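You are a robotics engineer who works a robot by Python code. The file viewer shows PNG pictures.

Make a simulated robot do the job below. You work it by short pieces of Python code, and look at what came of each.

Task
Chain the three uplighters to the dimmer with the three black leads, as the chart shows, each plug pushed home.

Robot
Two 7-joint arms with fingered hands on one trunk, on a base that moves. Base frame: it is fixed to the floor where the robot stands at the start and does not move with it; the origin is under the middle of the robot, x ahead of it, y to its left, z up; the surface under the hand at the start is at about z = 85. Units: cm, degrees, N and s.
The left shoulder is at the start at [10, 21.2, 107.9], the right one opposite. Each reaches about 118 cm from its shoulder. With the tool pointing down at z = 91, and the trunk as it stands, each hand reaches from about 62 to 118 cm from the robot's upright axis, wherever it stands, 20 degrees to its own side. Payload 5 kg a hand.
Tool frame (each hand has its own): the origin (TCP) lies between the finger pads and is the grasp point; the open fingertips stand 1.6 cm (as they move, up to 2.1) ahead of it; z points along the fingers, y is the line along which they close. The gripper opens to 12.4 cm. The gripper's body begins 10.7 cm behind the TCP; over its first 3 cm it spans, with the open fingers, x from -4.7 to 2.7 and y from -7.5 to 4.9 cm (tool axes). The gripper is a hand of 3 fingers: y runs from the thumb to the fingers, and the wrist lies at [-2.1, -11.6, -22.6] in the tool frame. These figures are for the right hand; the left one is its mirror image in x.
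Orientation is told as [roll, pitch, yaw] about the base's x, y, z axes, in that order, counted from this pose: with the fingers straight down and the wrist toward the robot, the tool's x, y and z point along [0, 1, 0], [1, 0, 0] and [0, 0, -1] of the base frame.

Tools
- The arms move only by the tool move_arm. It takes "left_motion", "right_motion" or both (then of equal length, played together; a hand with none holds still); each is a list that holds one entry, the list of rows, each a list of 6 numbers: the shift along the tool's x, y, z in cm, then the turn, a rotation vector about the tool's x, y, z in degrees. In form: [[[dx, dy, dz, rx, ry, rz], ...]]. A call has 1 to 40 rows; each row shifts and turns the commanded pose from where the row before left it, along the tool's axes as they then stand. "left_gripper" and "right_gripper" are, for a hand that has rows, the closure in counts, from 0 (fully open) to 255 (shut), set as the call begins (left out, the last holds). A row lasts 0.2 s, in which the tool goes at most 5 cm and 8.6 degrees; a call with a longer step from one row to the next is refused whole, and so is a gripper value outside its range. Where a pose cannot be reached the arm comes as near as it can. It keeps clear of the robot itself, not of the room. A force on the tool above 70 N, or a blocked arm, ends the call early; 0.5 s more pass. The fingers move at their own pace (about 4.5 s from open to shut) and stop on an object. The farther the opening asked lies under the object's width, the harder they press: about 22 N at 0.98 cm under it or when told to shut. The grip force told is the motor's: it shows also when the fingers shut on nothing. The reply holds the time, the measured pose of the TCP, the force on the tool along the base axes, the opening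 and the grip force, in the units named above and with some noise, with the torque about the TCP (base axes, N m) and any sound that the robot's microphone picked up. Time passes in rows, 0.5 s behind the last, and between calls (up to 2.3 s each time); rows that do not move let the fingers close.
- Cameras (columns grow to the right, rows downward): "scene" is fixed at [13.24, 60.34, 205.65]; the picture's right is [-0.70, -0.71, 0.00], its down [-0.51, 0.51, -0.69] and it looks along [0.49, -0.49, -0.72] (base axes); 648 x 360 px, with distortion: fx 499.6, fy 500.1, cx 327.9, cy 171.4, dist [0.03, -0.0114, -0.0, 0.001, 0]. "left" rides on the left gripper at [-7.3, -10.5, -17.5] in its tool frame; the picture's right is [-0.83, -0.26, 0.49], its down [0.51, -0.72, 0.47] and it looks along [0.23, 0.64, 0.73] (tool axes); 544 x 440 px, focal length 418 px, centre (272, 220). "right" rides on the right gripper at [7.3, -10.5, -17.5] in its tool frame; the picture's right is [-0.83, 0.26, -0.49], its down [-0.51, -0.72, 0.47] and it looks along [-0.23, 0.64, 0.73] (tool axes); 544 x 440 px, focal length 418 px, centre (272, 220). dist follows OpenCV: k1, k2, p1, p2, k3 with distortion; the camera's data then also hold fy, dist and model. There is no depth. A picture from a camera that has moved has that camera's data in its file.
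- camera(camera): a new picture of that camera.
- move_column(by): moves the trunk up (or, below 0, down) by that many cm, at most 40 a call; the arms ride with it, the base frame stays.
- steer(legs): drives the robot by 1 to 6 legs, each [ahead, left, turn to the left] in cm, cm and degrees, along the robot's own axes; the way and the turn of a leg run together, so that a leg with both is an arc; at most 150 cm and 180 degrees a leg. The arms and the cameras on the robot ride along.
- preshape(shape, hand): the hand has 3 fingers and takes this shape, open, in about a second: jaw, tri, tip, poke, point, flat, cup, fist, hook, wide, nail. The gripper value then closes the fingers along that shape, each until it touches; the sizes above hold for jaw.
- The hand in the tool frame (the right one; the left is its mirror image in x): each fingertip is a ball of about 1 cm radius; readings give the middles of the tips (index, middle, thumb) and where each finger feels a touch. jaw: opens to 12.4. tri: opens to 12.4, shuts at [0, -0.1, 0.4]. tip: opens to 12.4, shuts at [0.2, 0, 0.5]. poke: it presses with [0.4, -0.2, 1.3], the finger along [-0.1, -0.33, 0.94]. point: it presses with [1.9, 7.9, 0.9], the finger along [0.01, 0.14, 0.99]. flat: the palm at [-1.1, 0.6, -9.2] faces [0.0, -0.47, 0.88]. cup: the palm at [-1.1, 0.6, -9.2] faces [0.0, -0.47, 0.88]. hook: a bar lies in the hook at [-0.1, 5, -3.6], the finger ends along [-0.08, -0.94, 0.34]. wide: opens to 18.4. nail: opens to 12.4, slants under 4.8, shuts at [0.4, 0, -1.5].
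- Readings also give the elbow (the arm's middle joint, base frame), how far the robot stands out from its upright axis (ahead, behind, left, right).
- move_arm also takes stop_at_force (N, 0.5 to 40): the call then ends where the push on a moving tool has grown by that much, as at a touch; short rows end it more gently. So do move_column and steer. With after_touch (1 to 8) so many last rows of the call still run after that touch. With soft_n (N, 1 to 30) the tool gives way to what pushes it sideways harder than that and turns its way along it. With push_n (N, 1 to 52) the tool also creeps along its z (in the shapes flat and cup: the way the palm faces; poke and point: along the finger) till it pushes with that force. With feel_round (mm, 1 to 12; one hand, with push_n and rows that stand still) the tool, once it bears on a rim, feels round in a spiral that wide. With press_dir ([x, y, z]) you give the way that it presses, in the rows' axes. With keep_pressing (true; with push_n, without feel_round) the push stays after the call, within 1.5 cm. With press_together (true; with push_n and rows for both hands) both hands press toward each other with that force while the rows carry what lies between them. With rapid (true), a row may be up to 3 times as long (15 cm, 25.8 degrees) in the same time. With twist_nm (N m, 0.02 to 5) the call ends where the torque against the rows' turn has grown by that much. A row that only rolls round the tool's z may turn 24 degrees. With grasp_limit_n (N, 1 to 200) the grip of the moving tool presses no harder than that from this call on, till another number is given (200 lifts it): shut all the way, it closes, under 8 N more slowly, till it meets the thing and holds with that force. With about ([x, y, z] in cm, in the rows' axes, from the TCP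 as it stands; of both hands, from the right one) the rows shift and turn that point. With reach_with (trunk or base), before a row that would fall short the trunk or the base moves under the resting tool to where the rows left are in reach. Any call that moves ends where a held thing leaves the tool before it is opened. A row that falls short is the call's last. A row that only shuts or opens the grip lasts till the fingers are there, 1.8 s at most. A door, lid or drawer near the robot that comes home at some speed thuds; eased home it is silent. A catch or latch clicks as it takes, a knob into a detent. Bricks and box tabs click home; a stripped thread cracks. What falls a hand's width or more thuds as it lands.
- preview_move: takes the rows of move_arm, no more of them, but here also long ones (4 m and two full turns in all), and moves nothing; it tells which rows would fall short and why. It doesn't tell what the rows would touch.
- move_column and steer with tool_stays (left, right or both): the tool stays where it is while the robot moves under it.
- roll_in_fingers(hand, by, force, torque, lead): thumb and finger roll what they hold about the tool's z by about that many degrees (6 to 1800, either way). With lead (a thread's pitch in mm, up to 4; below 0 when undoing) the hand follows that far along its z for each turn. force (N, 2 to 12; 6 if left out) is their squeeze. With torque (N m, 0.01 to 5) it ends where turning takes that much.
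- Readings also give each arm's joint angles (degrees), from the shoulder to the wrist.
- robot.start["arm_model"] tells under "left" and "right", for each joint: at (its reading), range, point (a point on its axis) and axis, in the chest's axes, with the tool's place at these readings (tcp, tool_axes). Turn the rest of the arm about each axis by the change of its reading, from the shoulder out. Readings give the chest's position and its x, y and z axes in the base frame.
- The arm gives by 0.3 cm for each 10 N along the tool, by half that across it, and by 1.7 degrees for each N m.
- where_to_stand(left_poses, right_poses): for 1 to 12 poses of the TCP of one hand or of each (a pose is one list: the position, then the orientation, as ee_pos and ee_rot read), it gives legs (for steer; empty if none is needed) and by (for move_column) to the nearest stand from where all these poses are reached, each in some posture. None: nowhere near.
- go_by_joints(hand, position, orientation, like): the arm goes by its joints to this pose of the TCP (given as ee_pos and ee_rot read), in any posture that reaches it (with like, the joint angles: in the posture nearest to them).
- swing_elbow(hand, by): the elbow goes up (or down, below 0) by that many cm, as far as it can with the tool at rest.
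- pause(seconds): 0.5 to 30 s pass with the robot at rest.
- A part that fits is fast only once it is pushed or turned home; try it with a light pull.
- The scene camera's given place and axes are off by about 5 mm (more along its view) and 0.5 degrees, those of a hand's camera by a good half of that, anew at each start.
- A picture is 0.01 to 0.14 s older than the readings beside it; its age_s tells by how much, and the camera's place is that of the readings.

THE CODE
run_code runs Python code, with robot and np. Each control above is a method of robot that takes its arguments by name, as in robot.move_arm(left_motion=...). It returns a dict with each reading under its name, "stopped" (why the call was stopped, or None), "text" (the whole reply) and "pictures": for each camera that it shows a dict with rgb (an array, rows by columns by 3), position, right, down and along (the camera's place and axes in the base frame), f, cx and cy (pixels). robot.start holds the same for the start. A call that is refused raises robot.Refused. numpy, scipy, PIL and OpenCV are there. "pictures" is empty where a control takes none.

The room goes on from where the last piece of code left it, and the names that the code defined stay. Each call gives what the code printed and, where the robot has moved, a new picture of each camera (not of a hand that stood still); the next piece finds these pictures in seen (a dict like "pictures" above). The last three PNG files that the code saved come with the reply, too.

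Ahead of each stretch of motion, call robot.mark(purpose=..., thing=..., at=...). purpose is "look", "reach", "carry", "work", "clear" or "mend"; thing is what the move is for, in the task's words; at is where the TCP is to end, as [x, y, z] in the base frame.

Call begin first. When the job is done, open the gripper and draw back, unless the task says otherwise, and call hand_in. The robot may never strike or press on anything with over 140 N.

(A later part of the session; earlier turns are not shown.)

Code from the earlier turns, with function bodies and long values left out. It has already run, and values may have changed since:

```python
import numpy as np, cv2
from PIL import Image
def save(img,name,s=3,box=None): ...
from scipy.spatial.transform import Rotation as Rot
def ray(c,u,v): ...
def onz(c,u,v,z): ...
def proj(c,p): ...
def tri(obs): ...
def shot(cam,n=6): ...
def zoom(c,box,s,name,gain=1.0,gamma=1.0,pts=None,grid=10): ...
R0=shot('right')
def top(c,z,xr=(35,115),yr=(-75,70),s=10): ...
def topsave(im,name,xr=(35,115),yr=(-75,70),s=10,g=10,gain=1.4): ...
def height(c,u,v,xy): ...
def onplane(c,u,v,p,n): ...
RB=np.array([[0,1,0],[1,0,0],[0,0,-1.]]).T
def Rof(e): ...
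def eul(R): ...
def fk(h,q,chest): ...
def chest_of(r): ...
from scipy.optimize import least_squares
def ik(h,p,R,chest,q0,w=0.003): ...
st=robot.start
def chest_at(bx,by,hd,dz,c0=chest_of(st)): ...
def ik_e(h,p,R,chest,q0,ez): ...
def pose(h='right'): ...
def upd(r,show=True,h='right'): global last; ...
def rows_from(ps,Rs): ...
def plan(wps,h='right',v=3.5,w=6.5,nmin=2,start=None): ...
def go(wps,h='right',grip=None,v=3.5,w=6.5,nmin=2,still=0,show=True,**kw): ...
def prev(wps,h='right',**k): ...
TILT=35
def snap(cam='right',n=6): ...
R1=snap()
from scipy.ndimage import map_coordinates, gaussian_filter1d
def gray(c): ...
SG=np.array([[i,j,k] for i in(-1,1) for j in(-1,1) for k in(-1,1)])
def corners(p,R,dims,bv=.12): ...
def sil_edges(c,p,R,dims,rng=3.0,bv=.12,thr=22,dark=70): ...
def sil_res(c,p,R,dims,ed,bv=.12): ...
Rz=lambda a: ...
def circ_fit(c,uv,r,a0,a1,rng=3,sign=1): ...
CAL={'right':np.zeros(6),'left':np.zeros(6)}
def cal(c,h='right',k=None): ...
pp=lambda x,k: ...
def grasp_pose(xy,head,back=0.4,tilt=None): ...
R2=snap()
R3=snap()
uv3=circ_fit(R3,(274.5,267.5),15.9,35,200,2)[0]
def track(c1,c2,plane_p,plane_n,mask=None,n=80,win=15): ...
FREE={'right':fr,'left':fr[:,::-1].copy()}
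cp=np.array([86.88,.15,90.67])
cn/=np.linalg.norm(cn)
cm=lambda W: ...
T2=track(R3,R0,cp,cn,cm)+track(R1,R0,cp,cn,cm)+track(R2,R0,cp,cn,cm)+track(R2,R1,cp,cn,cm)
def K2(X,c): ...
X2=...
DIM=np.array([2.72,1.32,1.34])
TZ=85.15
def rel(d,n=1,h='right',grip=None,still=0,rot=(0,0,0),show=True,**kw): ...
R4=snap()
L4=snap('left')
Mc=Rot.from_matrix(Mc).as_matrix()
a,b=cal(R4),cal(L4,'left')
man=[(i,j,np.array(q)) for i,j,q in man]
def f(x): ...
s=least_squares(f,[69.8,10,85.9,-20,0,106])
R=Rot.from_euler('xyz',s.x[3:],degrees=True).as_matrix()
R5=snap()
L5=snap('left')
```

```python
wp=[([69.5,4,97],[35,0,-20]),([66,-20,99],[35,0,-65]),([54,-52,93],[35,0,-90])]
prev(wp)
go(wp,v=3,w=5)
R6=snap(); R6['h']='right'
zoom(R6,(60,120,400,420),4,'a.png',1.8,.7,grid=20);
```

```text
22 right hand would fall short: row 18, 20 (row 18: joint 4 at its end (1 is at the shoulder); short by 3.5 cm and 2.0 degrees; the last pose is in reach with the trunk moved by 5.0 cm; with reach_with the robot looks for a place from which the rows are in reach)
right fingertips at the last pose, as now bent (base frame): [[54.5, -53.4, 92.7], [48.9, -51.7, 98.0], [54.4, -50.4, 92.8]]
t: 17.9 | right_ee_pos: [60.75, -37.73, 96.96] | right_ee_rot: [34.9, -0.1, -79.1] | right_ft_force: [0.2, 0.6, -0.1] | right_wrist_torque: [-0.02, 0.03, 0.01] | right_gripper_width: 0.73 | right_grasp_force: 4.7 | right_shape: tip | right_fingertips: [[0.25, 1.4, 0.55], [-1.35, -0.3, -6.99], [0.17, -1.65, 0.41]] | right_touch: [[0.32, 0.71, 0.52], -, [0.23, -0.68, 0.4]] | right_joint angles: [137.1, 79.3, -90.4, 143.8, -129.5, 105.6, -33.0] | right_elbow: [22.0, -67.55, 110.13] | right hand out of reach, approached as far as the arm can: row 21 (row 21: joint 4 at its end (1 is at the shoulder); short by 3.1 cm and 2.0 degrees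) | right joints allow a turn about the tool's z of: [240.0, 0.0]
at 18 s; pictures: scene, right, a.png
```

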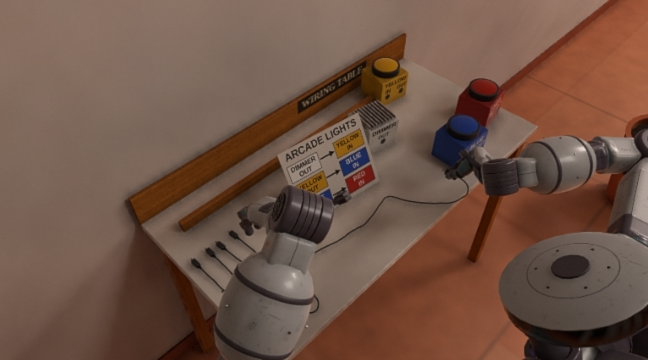

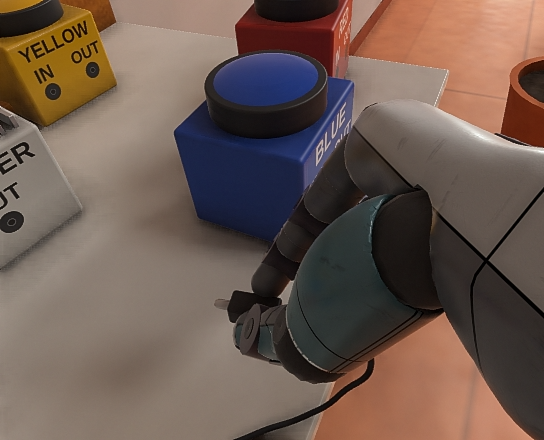

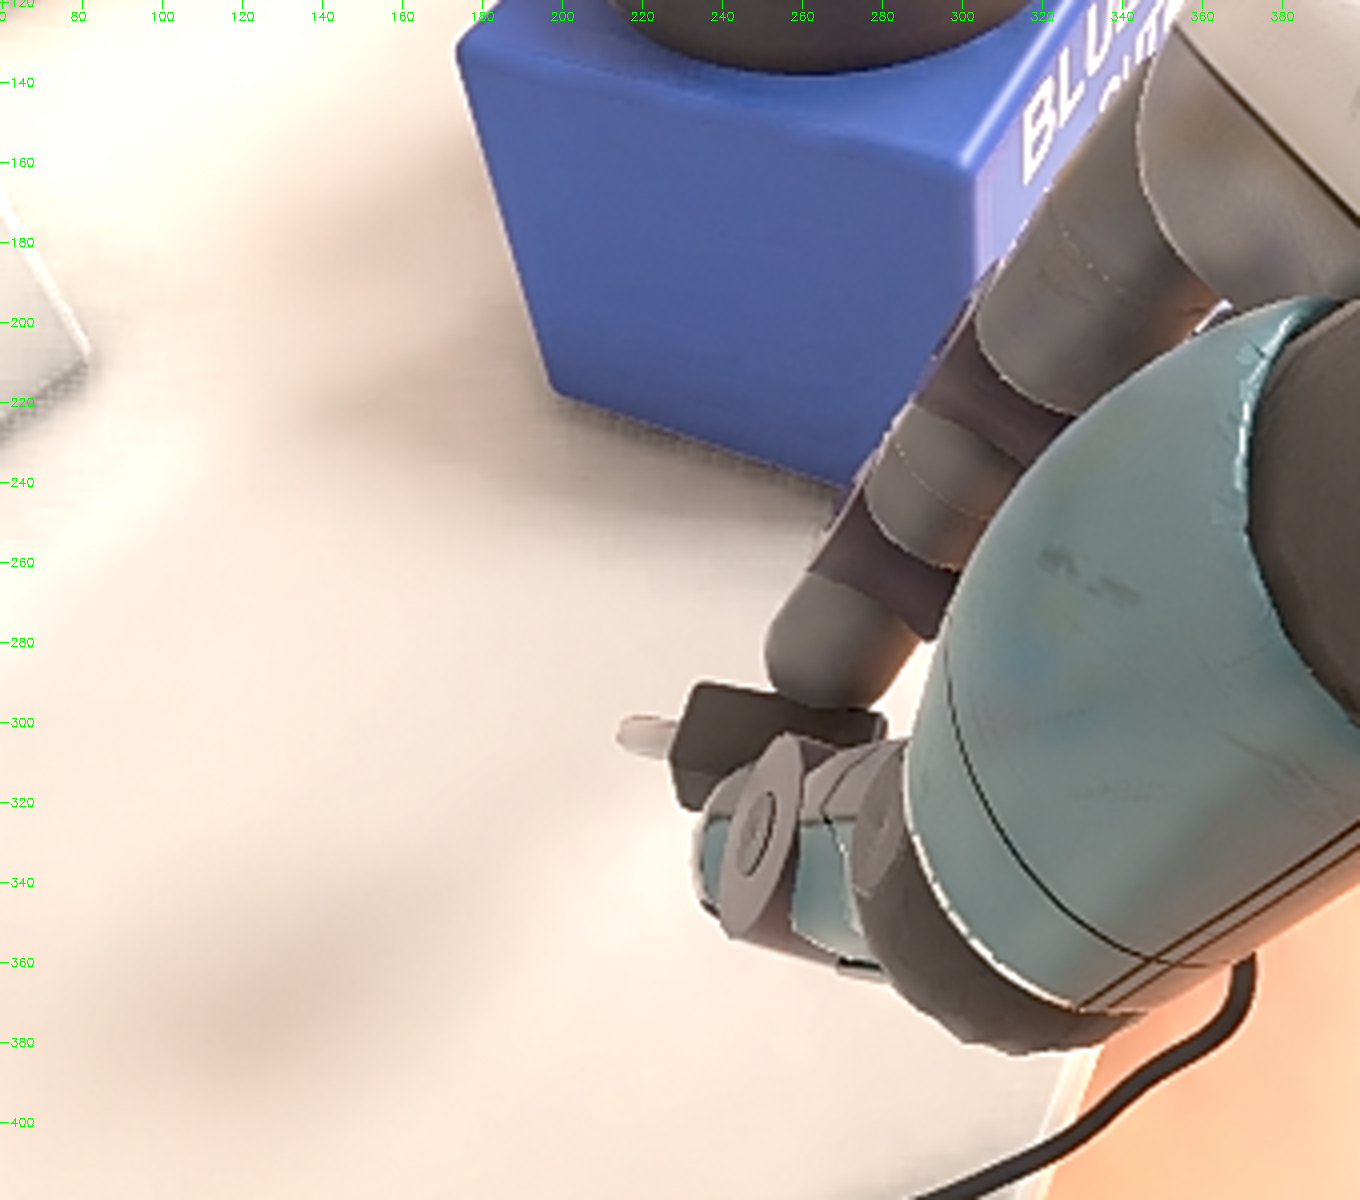

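```python
a=cal(R6)
print('dim',tri([(a,11.5,222),(cal(R0),280,239.5)]))
print('blue BL',onz(a,197,217.5,TZ),onz(a,270,241.5,TZ),'top',height(a,173.5,132,onz(a,197,217.5,TZ)))
for z in (96.15,): print(onz(a,301,160,z),onz(a,354,80,z),onz(a,173.5,131,z))
print('yellow',onz(a,44.5,126,TZ),onz(a,116.5,85,TZ),'dim',onz(a,0,265,TZ),onz(a,81,209,TZ))
def ok(wps,h='right',**k):
    rows=plan(wps,h,**k)[0]; t=robot.preview_move(**{h+'_motion':[rows[:40]]})['text'].split('\n')[0]; print(len(rows),t); return t.startswith('every row')
wp=[([59,-49,95.5],[35,0,-80]),([56.5,-58,91.5],[35,0,-89])]
ok(wp,v=2.5)
zoom(R6,(0,0,380,280),4,'a.png',1.4,.8,grid=20);
```

```text
dim (array([ 88.38, -39.79,  89.76]), array([0.05, 0.05]))
blue BL [ 76.07 -50.08  85.15] [ 67.69 -50.08  85.15] top [ 75.96 -50.19  95.66]
[ 64.2  -50.04  96.15] [ 64.2  -62.25  96.15] [ 75.52 -49.76  96.15]
yellow [105.19 -56.7   85.15] [102.82 -68.88  85.15] dim [ 90.68 -37.38  85.15] [ 88.63 -46.36  85.15]
11 every row is in reach
at 18 s; pictures: scene, a.png
```

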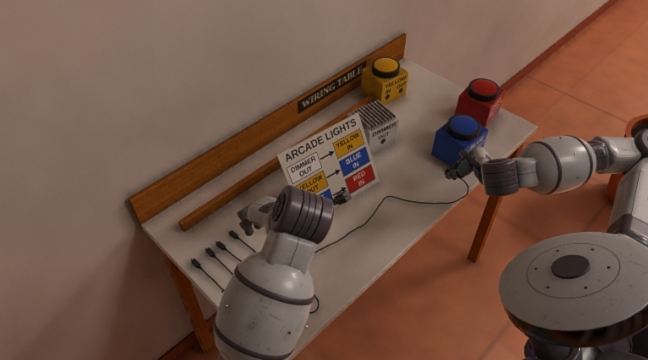

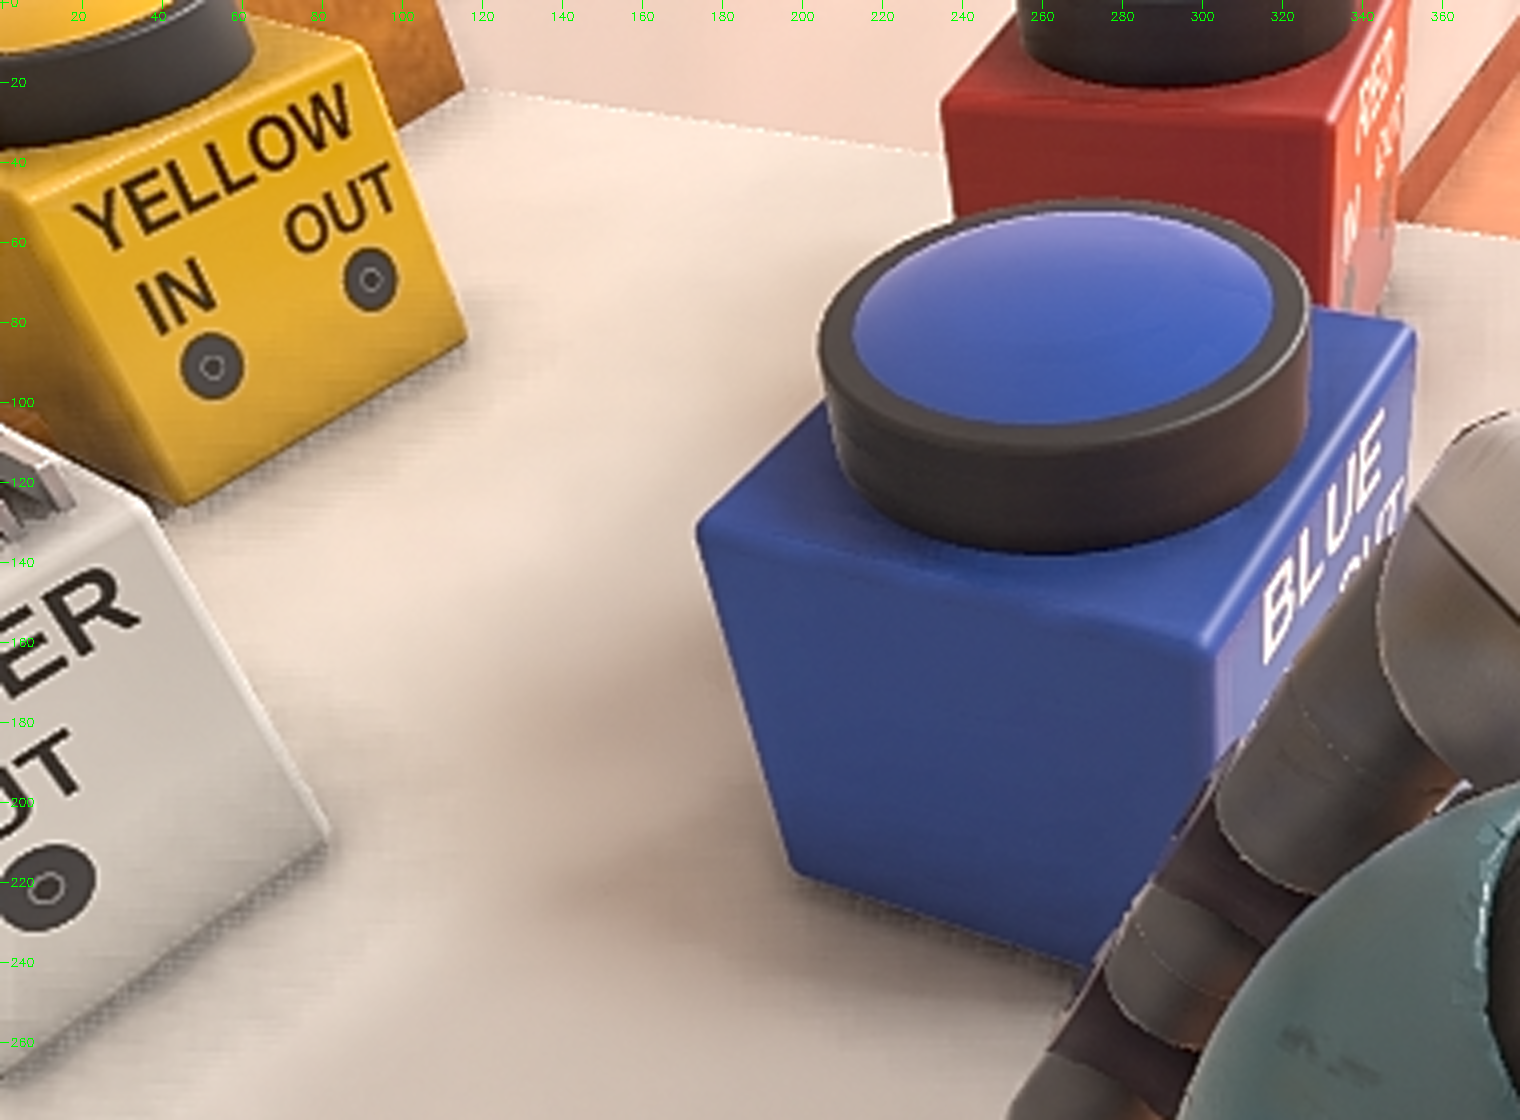

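```python
_snap=snap
def snap(cam='right',n=6):
    c=_snap(cam,n); c['h']=cam; return c
go(wp,v=2.5)
R7=snap()
zoom(R7,(60,220,300,420),6,'a.png',1.8,.7,grid=20);
```

```text
t: 20.6 | right_ee_pos: [56.49, -58.05, 91.43] | right_ee_rot: [35.0, 0.5, -88.9] | right_ft_force: [-0.9, 0.1, 0.0] | right_wrist_torque: [-0.02, 0.02, 0.04] | right_gripper_width: 0.73 | right_grasp_force: 5.8 | right_shape: tip | right_fingertips: [[0.25, 1.4, 0.55], [-1.35, -0.3, -6.99], [0.17, -1.65, 0.41]] | right_touch: [[0.36, 0.74, 0.52], -, [0.25, -0.62, 0.42]] | right_joint angles: [136.4, 103.1, -97.0, 136.9, -138.4, 88.6, -45.9] | right_elbow: [2.76, -68.62, 106.23] | right joints allow a turn about the tool's z of: [250.0, -190.0]
at 21 s; pictures: scene, right, a.png
```

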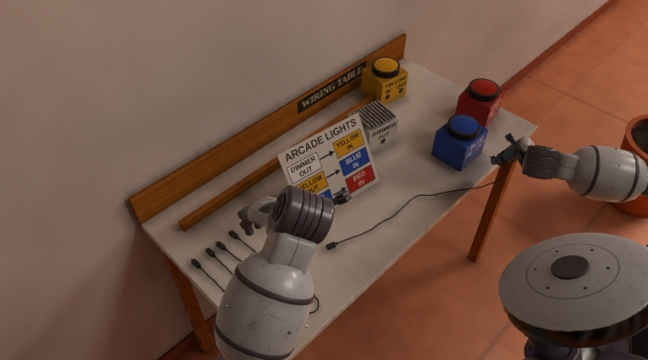

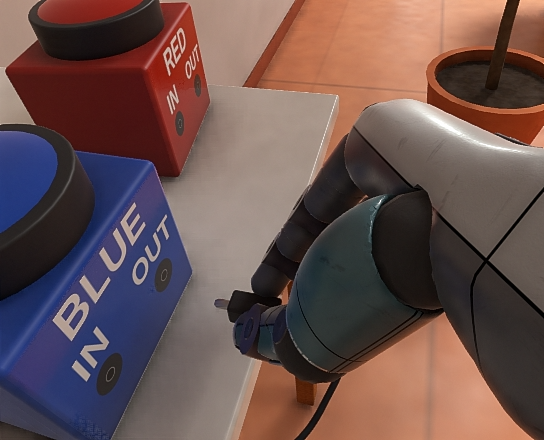

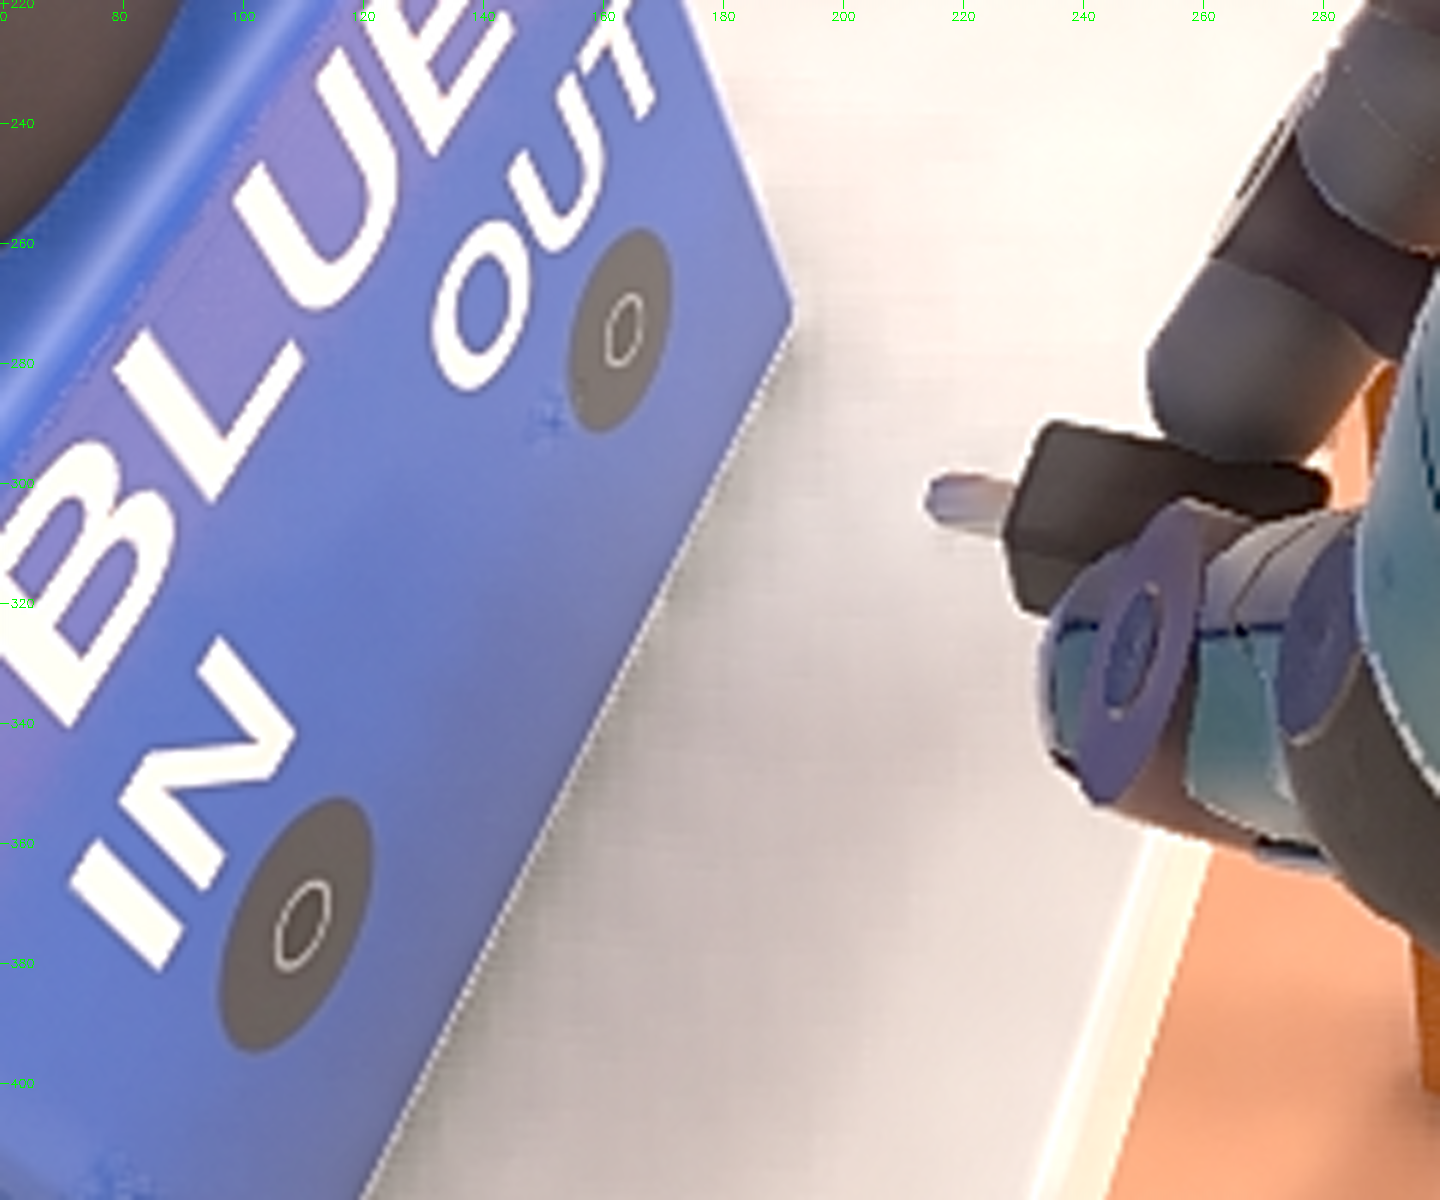

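```python
def rays(c,uv):
    uv=np.atleast_2d(uv); return ((uv[:,0]-c['cx'])/c['f'])[:,None]*c['right']+((uv[:,1]-c['cy'])/c['f'])[:,None]*c['down']+c['along']
def hitp(c,uv,p,n):
    d=rays(c,uv); return c['position']+d*(((p-c['position'])@n)/(d@n))[:,None]
def sock_pts(c,p,head,r,kind,rng,angs=None):
    a=cal(c); R=Rz(head); img=np.asarray(c['rgb'],np.float32); out=[]
    for t in np.radians(np.arange(0,360,8) if angs is None else angs):
        ds=r+np.linspace(-rng,rng,61); q=proj(a,p+ds[:,None]*(np.cos(t)*R[:,1]+np.sin(t)*R[:,2]))
        step=np.linalg.norm(q[1]-q[0]); pr=np.stack([map_coordinates(img[...,k],[q[:,1],q[:,0]],order=1,mode='nearest') for k in range(3)],1)
        sc=np.linalg.norm(gaussian_filter1d(pr,.5/step,axis=0,order=1,mode='nearest'),axis=1) if kind=='edge' else gaussian_filter1d(pr.mean(1),.5/step,mode='nearest')
        k=np.argmax(sc)
        if 1<k<59 and q[k,0]>1 and 1<q[k,1]<438: out.append(q[k])
    return np.array(out)
def sock_fit(c,uv,pl,head,angs=None):
    a=cal(c); R=Rz(head); n=R[:,0]; p=hitp(a,uv,np.array(pl,float),n)[0]; o={}
    for kind,r,rng in (('edge',1.1,.3),('ring',.33,.15)):
        pc=p.copy()
        for it in range(3):
            q=sock_pts(c,pc,head,r,kind,rng,angs); W=(hitp(a,q,pc,n)-pc)@R[:,1:]
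            s=least_squares(lambda x:np.linalg.norm(W-x[:2],axis=1)-x[2],[0,0,r],loss='cauchy',f_scale=.03); pc=pc+R[:,1:]@s.x[:2]; r=s.x[2]
        o[kind]=dict(p=pc,r=r,uv=proj(a,pc),q=q,sd=np.median(abs(s.fun)))
    print({k:(v['p'],round(v['r'],3),v['uv'],round(v['sd'],3)) for k,v in o.items()})
    return o
SO={}
def addsock(name,c,uv,pl,head,angs=None): SO.setdefault(name,[]).append((c,sock_fit(c,uv,pl,head,angs)))
addsock('dim',R0,(280,239.5),(89.5,-40,89),-12);addsock('dim',R6,(11.3,221.3),(89.5,-40,89),-12)
addsock('yin',R6,(52.7,91.3),(105.19,-56.7,85),-11);addsock('yout',R6,(92.2,69.3),(105.19,-56.7,85),-11)
addsock('bin',R7,(110,374),(64.1,-56,85),0);addsock('bout',R7,(163.5,274.5),(64.1,-56,85),0)
a=cal(R7)
print('blue base',onz(a,192,272,TZ),onz(a,119.5,419,TZ),'red',onz(a,178,177,TZ),onz(a,210,103,TZ),'edge',onz(a,335,95,TZ),onz(a,231,419,TZ))
zoom(R7,(130,0,230,190),7,'a.png',1.5,.8)
```

```text
{'edge': (array([ 89.45, -40.22,  88.48]), np.float64(1.106), array([280.09, 239.49]), np.float64(0.023)), 'ring': (array([ 89.45, -40.22,  88.44]), np.float64(0.35), array([279.94, 239.62]), np.float64(0.03))}
{'edge': (array([ 89.45, -40.21,  89.01]), np.float64(1.106), array([ 11.17, 221.58]), np.float64(0.009)), 'ring': (array([ 89.45, -40.22,  88.98]), np.float64(0.356), array([ 11.34, 221.74]), np.float64(0.012))}
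{'edge': (array([104.58, -59.83,  88.78]), np.float64(1.102), array([52.73, 91.2 ]), np.float64(0.013)), 'ring': (array([104.58, -59.82,  88.75]), np.float64(0.359), array([52.75, 91.4 ]), np.float64(0.015))}
{'edge': (array([103.34, -66.22,  88.89]), np.float64(1.087), array([92.29, 69.5 ]), np.float64(0.016)), 'ring': (array([103.34, -66.22,  88.88]), np.float64(0.364), array([92.29, 69.53]), np.float64(0.01))}
{'edge': (array([ 64.1 , -53.21,  89.38]), np.float64(1.073), array([109.37, 373.41]), np.float64(0.008)), 'ring': (array([ 64.1 , -53.23,  89.32]), np.float64(0.348), array([109.98, 373.59]), np.float64(0.006))}
{'edge': (array([ 64.1 , -59.63,  89.44]), np.float64(1.064), array([163.14, 274.6 ]), np.float64(0.01)), 'ring': (array([ 64.1 , -59.66,  89.38]), np.float64(0.344), array([163.6 , 274.67]), np.float64(0.009))}
blue base [ 64.57 -62.82  85.15] [ 64.52 -52.09  85.15] red [ 70.25 -72.51  85.15] [ 72.   -84.8   85.15] edge [ 58.54 -88.56  85.15] [ 58.13 -53.78  85.15]
at 21 s; pictures: a.png
```

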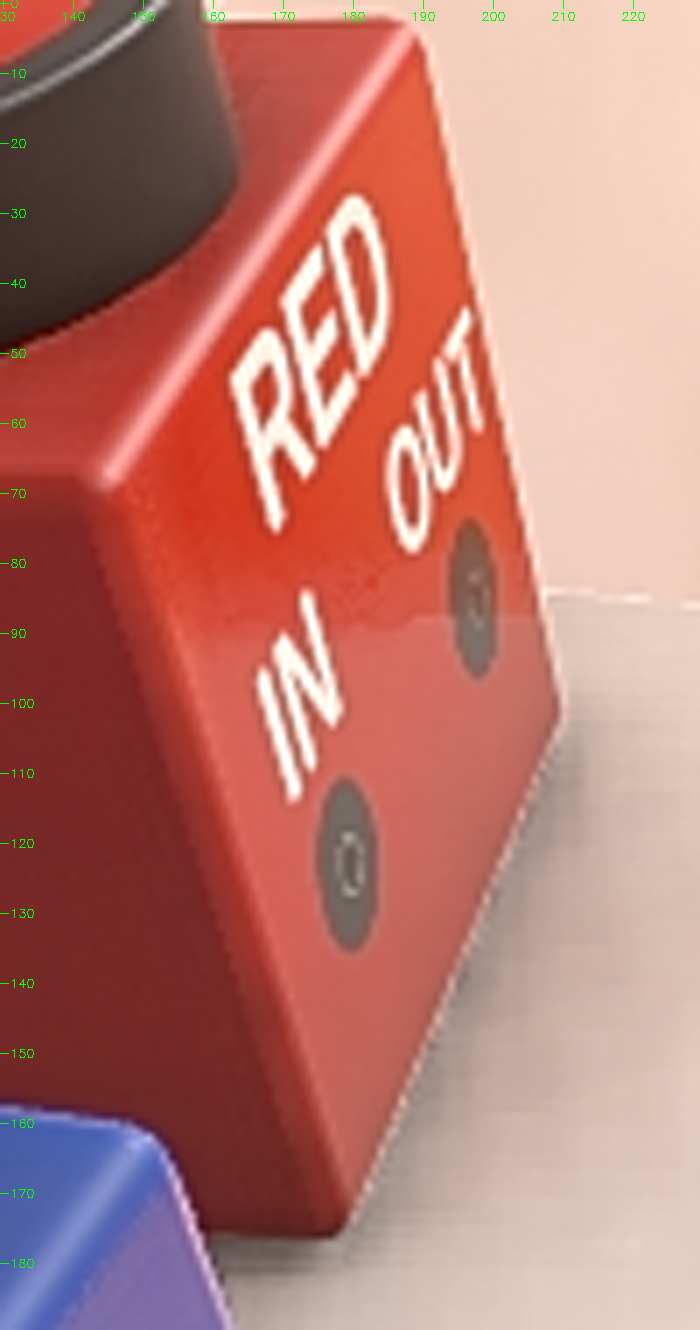

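```python
BOX={'dim':[89.0,-40.0,-12],'yel':[104,-63,-11],'blu':[64.3,-56.6,0],'red':[71.1,-78.6,8]}
SOCK={'dim':('dim',0),'yin':('yel',1),'yout':('yel',-1),'bin':('blu',1),'bout':('blu',-1),'rin':('red',1),'rout':('red',-1)}
addsock('rin',R7,(179.3,123),(70.25,-72.5,85),8);addsock('rout',R7,(197,85),(70.25,-72.5,85),8)
def facetrack(c1,c2,b,**k):
    x,y,h=BOX[b]; R=Rz(h); p=np.array([x,y,90.])
    T=track(c1,c2,p,R[:,0],lambda W:(abs((W-p)@R[:,1])<6.6)&(W[...,2]>86)&(W[...,2]<96.3),**k); return (b,c1,c2,np.array([t[0][1:] for t in T]),np.array([t[1][1:] for t in T]))
def charttrack(c1,c2):
    T=track(c1,c2,cp,cn,cm); return ('chart',c1,c2,np.array([t[0][1:] for t in T]),np.array([t[1][1:] for t in T]))
fr=np.full((440,544),255,np.uint8); cv2.fillPoly(fr,[np.array([[544,143],[410,95],[365,102],[343,140],[310,182],[266,245],[246,285],[205,290],[205,320],[225,360],[300,440],[544,440]])],0)
FT=[charttrack(c,R0) for c in (R1,R3,R5)]
FREE['right']=fr
FT+=[facetrack(R7,R6,'blu'),facetrack(R7,R6,'red',win=11)]
print([(t[0],len(t[3])) for t in FT])
TIPT=[(R1,R1['tips'][0],(276.32,262.81)),(R3,R3['tips'][0],uv3),(R5,R5['tips'][0],circ_fit(R5,(267.5,282.5),16,150,215,2)[0])]
print(TIPT[2][2], circ_fit(R4,(256,278),16.5,50,215,2))
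TIPT[2]=(R4,R4['tips'][0],circ_fit(R4,(256,278),16.5,130,215,2)[0]); print(TIPT[2][2])
RP=[R1,R2,R3,R4,R5,R6,R7]
print(np.array([c['tR'].T@(c['position']-c['tp']) for c in RP]))
zoom(R7,(30,180,200,400),4,'a.png',1.5,.8,pts=FT[3][3]);zoom(R6,(295,90,365,190),8,'b.png',1.5,.8,pts=FT[3][4]);
```

```text
{'edge': (array([ 70.72, -75.88,  88.72]), np.float64(1.107), array([179.28, 123.14]), np.float64(0.014)), 'ring': (array([ 70.73, -75.94,  88.69]), np.float64(0.374), array([179.55, 123.06]), np.float64(0.022))}
{'edge': (array([ 71.62, -82.24,  88.85]), np.float64(1.098), array([197.22,  85.13]), np.float64(0.019)), 'ring': (array([ 71.61, -82.17,  88.93]), np.float64(0.28), array([196.85,  84.78]), np.float64(0.016))}
[('chart', 1), ('chart', 8), ('chart', 1), ('blu', 24), ('red', 10)]
[267.88 282.95] (array([252.23, 279.78]), np.float64(12.937272580655252), np.float64(0.9073832805195965))
[253.54 279.87]
[[  7.36 -10.48 -17.63]
 [  7.27 -10.43 -17.77]
 [  7.18 -10.58 -17.72]
 [  7.33 -10.56 -17.67]
 [  7.31 -10.55 -17.87]
 [  7.27 -10.41 -17.59]
 [  7.25 -10.38 -17.54]]
at 21 s; pictures: a.png, b.png
```

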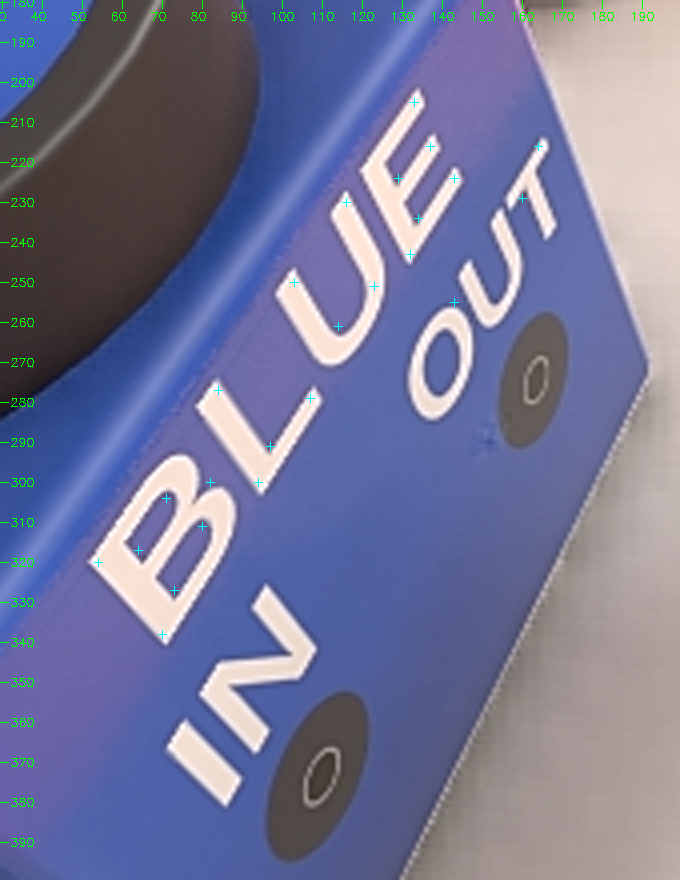

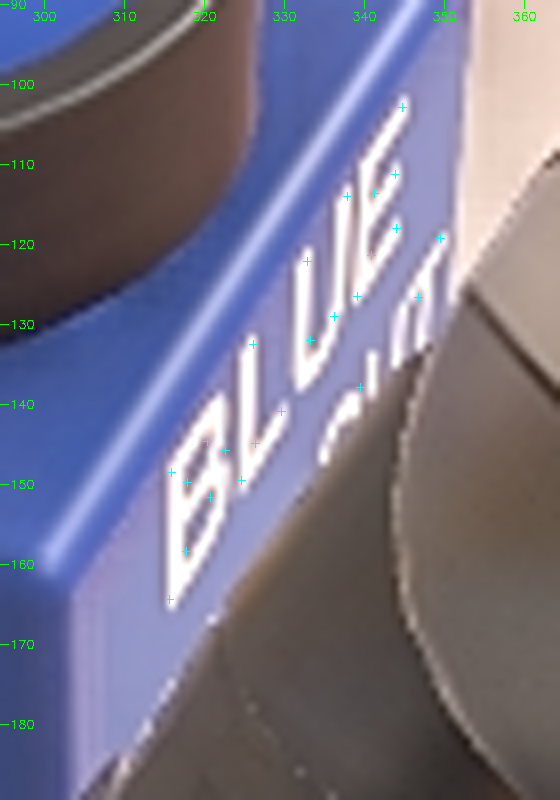

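```python
FT=FT[3:]
from collections import defaultdict
grp=defaultdict(list)
for t in T2: grp[(id(t[0][0]),id(t[1][0]))].append(t)
for T in grp.values(): FT.append(('chart',T[0][0][0],T[0][1][0],np.array([t[0][1:] for t in T]),np.array([t[1][1:] for t in T])))
TIPT=TIPT[:2]; CT=np.array([7.29,-10.5,-17.55])
CTOOL=dict(position=CT,right=Mc[:,0],down=Mc[:,1],along=Mc[:,2],f=417.6,cx=272.,cy=220.,rgb=np.zeros((1,1,3)))
PE=[(c,k,sil_edges(cal(c),*pp(X2,k),rng=2.5,thr=15)[::2]) for c in (R1,R3,R5) for k in range(4)]
BASEP=[(R7,'blu',np.array([[190,276.3],[119.5,419.]])),(R6,'yel',np.array([[48,125.2],[115,85.8]])),(R7,'red',np.array([[181,171.5],[209,105.]]))]
def bundle(sp=.05,sr=.08,verbose=True):
    global BA
    P_={}
    for t in FT: P_[id(t[1])]=t[1];P_[id(t[2])]=t[2]
    for v in SO.values():
        for c,_ in v: P_[id(c)]=c
    for c,_,_ in PE+BASEP: P_[id(c)]=c
    ids=list(P_); bn=list(BOX); nb=len(bn)
    x0=np.r_[CAL['right'],88.9,1.1,3.3,0,0,0,X2[:16],np.concatenate([BOX[b] for b in bn]),np.zeros(6*len(ids))]; o=28+3*nb
    def f(x,parts=False):
        C={i:cal(P_[i],k=x[:6]+x[o+6*j:o+6*j+6]) for j,i in enumerate(ids)}
        B={b:(np.r_[x[28+3*j:30+3*j],x[6]],Rz(x[30+3*j])) for j,b in enumerate(bn)}; r=[]
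        for b,c1,c2,u1,u2 in FT:
            p,n=(cp+cn*x[9],cn+[x[10],x[11],0]) if b=='chart' else (B[b][0],B[b][1][:,0])
            r.append((proj(C[id(c2)],hitp(C[id(c1)],u1,p,n))-u2).ravel()/.5)
        for nme,v in SO.items():
            b,sg=SOCK[nme]; p,R=B[b]; p=p+R[:,1]*sg*x[8]
            for c,ob in v:
                a=C[id(c)]; W=hitp(a,ob['edge']['q'],p,R[:,0]); Q=p+(W-p)/np.linalg.norm(W-p,axis=1)[:,None]*x[7]
                r.append(np.sign(np.linalg.norm(W-p,axis=1)-x[7])*np.linalg.norm(proj(a,Q)-ob['edge']['q'],axis=1)/.6)
        for c,k,e in PE: r.append(sil_res(C[id(c)],*pp(x[12:28],k),e)/.8)
        for c,b,uv in BASEP: r.append((hitp(C[id(c)],uv,np.array([0,0,x[12]]),np.array([0,0,1.]))-B[b][0])@B[b][1][:,0]/.12)
        a=cal(CTOOL,k=x[:6])
        r.append(np.concatenate([(proj(a,t)-uv)/1.2 for c,t,uv in TIPT]))
        r.append(x[o:]/np.tile([sp]*3+[sr]*3,len(ids))); r.append(np.r_[x[:6]/.3,(x[12]-85.2)/.1])
        return r if parts else np.concatenate(r)
    s=least_squares(f,x0,loss='soft_l1',f_scale=1.5,max_nfev=20); x=s.x
    sd=np.sqrt(np.diag(np.linalg.pinv(s.jac.T@s.jac)))
    CAL['right']=x[:6].copy()
    for j,b in enumerate(bn): BOX[b]=list(x[28+3*j:31+3*j])
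    BA=dict(SZ=x[6],RD=x[7],SP=x[8],TZ=x[12],dk={i:x[o+6*j:o+6*j+6] for j,i in enumerate(ids)},plugs=x[16:28].reshape(4,3))
    print('cal',x[:6],'sd',sd[:6],'SZ,RD,SP',np.round(x[6:9],3).tolist(),sd[6:9],'TZ,dims',x[12:16]); print({b:np.array(v) for b,v in BOX.items()})
    if verbose: print(BA['plugs']); print(x[o:].reshape(-1,6)); print(np.array([np.sqrt(np.mean(p**2)) for p in f(x,True)]))
bundle()
```

```text
cal [ 0.34  0.13 -0.56  0.07  0.02 -0.06] sd [0.07 0.07 0.11 0.1  0.12 0.09] SZ,RD,SP [88.913, 1.102, 3.297] [0.1  0.01 0.01] TZ,dims [85.19  2.79  1.33  1.35]
{'dim': array([ 89.42, -40.23,  -7.62]), 'yel': array([103.75, -62.84,  -8.75]), 'blu': array([ 64.19, -56.63,   0.46]), 'red': array([ 70.91, -78.88,   8.87])}
[[95.04 31.99  2.91]
 [95.25 27.01  3.05]
 [95.01 23.49  6.91]
 [95.6  18.55  6.49]]
[[ 0.03  0.03 -0.01 -0.01  0.02 -0.03]
 [-0.03 -0.01  0.01 -0.03 -0.05 -0.02]
 [-0.01 -0.05  0.02  0.04  0.   -0.03]
 [ 0.01 -0.03 -0.01  0.08  0.03  0.02]
 [ 0.01  0.02 -0.05 -0.01 -0.02  0.03]
 [-0.    0.06  0.01 -0.08 -0.01  0.02]
 [ 0.02 -0.01  0.01  0.01  0.06 -0.  ]]
[0.28 0.58 0.14 0.09 0.13 0.1  0.23 0.9  0.2  0.23 0.21 0.2  0.27 0.34 0.47 0.39 0.31 0.28 0.31 0.46 0.19 0.22 0.28 0.51 0.35 0.2  0.92 0.62 0.38 0.45 0.47
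 0.86]
at 21 s; pictures: none, as the robot has not moved
```

```python
PIN=[2.38,0.235]; DIM=np.array([2.75,1.35,1.35]); BV=.12
def edge_at(c,q0,n,rng):
    img=np.asarray(c['rgb'],np.float32); ds=np.arange(-rng-1,rng+1.01,.125); q=q0+ds[:,None]*n
    pr=np.stack([map_coordinates(img[...,k],[q[:,1],q[:,0]],order=1,mode='nearest') for k in range(3)],1)
    sc=np.linalg.norm(gaussian_filter1d(pr,4,axis=0,order=1,mode='nearest'),axis=1)*8; k=8+np.argmax((sc*np.exp(-(ds/rng)**2*.5))[8:-8])
    return q[k] if 8<k<len(ds)-9 and sc[k]>5 else None
def pin_geo(a,p,R,pin):
    e=p+R[:,0]*(pin[0]-pin[1]); u1=proj(a,e);u0=proj(a,p+R[:,0]*DIM[0]/2); return u0,u1,pin[1]*a['f']/((e-a['position'])@a['along'])*1.01
def pin_res(a,p,R,pin,Q):
    if len(Q)==0: return np.zeros(0)
    u0,u1,r=pin_geo(a,p,R,pin); t=np.minimum(1,((Q-u0)@(u1-u0))/((u1-u0)@(u1-u0))); return np.linalg.norm(Q-(u0+t[:,None]*(u1-u0)),axis=1)-r
def pin_edges(c,a,p,R,pin,rng):
    u0,u1,r=pin_geo(a,p,R,pin); t=(u1-u0)/np.linalg.norm(u1-u0); n=np.array([t[1],-t[0]]); out=[]
    for an in np.radians(np.arange(-90,91,15)):
        d=t*np.cos(an)+n*np.sin(an); out.append(edge_at(c,u1+r*d,d,rng))
    for s in np.arange(1,7.):
        for g in(-1,1): out.append(edge_at(c,u1-t*s+g*r*n,g*n,rng))
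    return np.array([o for o in out if o is not None])
def draw_plug(im,a,p,R,box,s):
    tf=lambda uv:tuple(int(round(v)) for v in (np.array(uv)-box[:2]+.5)*s); uv=proj(a,corners(p,R,DIM,0.03))
    for i in range(8):
        for j in range(i):
            if abs(SG[i]-SG[j]).sum()==2: cv2.line(im,tf(uv[i]),tf(uv[j]),(255,255,0),1)
    u0,u1,r=pin_geo(a,p,R,PIN); cv2.circle(im,tf(u1),int(r*s),(255,0,255),1); cv2.line(im,tf(u0),tf(u1),(255,0,255),1)
def RN(t=None): return Rof([t or TILT,0,-90]).T   # plug axes in tool frame, nominal
def toolcam(c):
    d=dict(CTOOL); d['rgb']=c['rgb']; d['g']=gray(c); return cal(d)
def inhand(c,x0=None,usepin=True,name='a.png',rngs=(5,3,2,1.5),tilt=None):
    a=toolcam(c); ti,tt=c['tips'][0],c['tips'][2]; ax=(tt-ti)/np.linalg.norm(tt-ti); mid=(ti+tt)/2-ax*0.135; N=RN(tilt)
    th=proj(a,tt); ix=proj(a,ti)
    PR=lambda x:(mid+N@x[:3],N@Rot.from_euler('xyz',x[3:6],degrees=True).as_matrix())
    x=np.array([.45,0,-.3,0,0,0.]) if x0 is None else np.array(x0,float)
    for rng in rngs:
        p,R=PR(x); ed=[e for e in sil_edges(a,p,R,DIM,rng=rng,thr=10,dark=75) if np.linalg.norm(e[2]-th)>27 and np.linalg.norm(e[2]-ix)>19.5 and not(e[2][0]>th[0]-14 and e[2][1]>th[1]-31)]
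        Q=pin_edges(c,a,p,R,PIN,rng) if usepin else np.zeros((0,2))
        def f(x):
            p,R=PR(x); return np.r_[sil_res(a,p,R,DIM,ed)/.5,pin_res(a,p,R,PIN,Q)/.7,(mid-p)@R[:,1]/.03,np.degrees(ax@R[:,0])/1.5,np.degrees(ax@R[:,2])/3]
        s=least_squares(f,x,loss='soft_l1',f_scale=1.); x=s.x
    p,R=PR(x); print('inhand',x,'n',len(ed),len(Q),'med',np.median(abs(s.fun)).round(2),s.fun[-3:],'tip(nominal axes)',N.T@(p+R[:,0]*PIN[0]))
    if name:
        box=np.array([185,265,295,345]); im=zoom(c,box,11,name,1.8,.7,pts=[e[2] for e in ed]+list(Q)); draw_plug(im,a,p,R,box,11); Image.fromarray(im).save(name)
    return x,p,R
h5=inhand(R5,name='a.png');h6=inhand(R6,name='b.png');h7=inhand(R7,name='c.png')
```

```text
inhand [ 0.37 -0.02 -0.75  0.35 -0.02 -1.32] n 41 24 med 0.32 [ 0.39 -2.7   0.31] tip(nominal axes) [ 3.2  -0.08 -1.02]
inhand [ 0.36  0.02 -0.79  0.84 -1.03  1.6 ] n 41 25 med 0.16 [-0.03 -0.74  0.16] tip(nominal axes) [ 3.2   0.08 -1.02]
inhand [ 0.37  0.03 -0.77  1.9  -0.46  0.99] n 42 25 med 0.1 [-0.04 -1.16 -0.2 ] tip(nominal axes) [ 3.2   0.06 -1.03]
at 21 s; pictures: a.png, b.png, c.png
```

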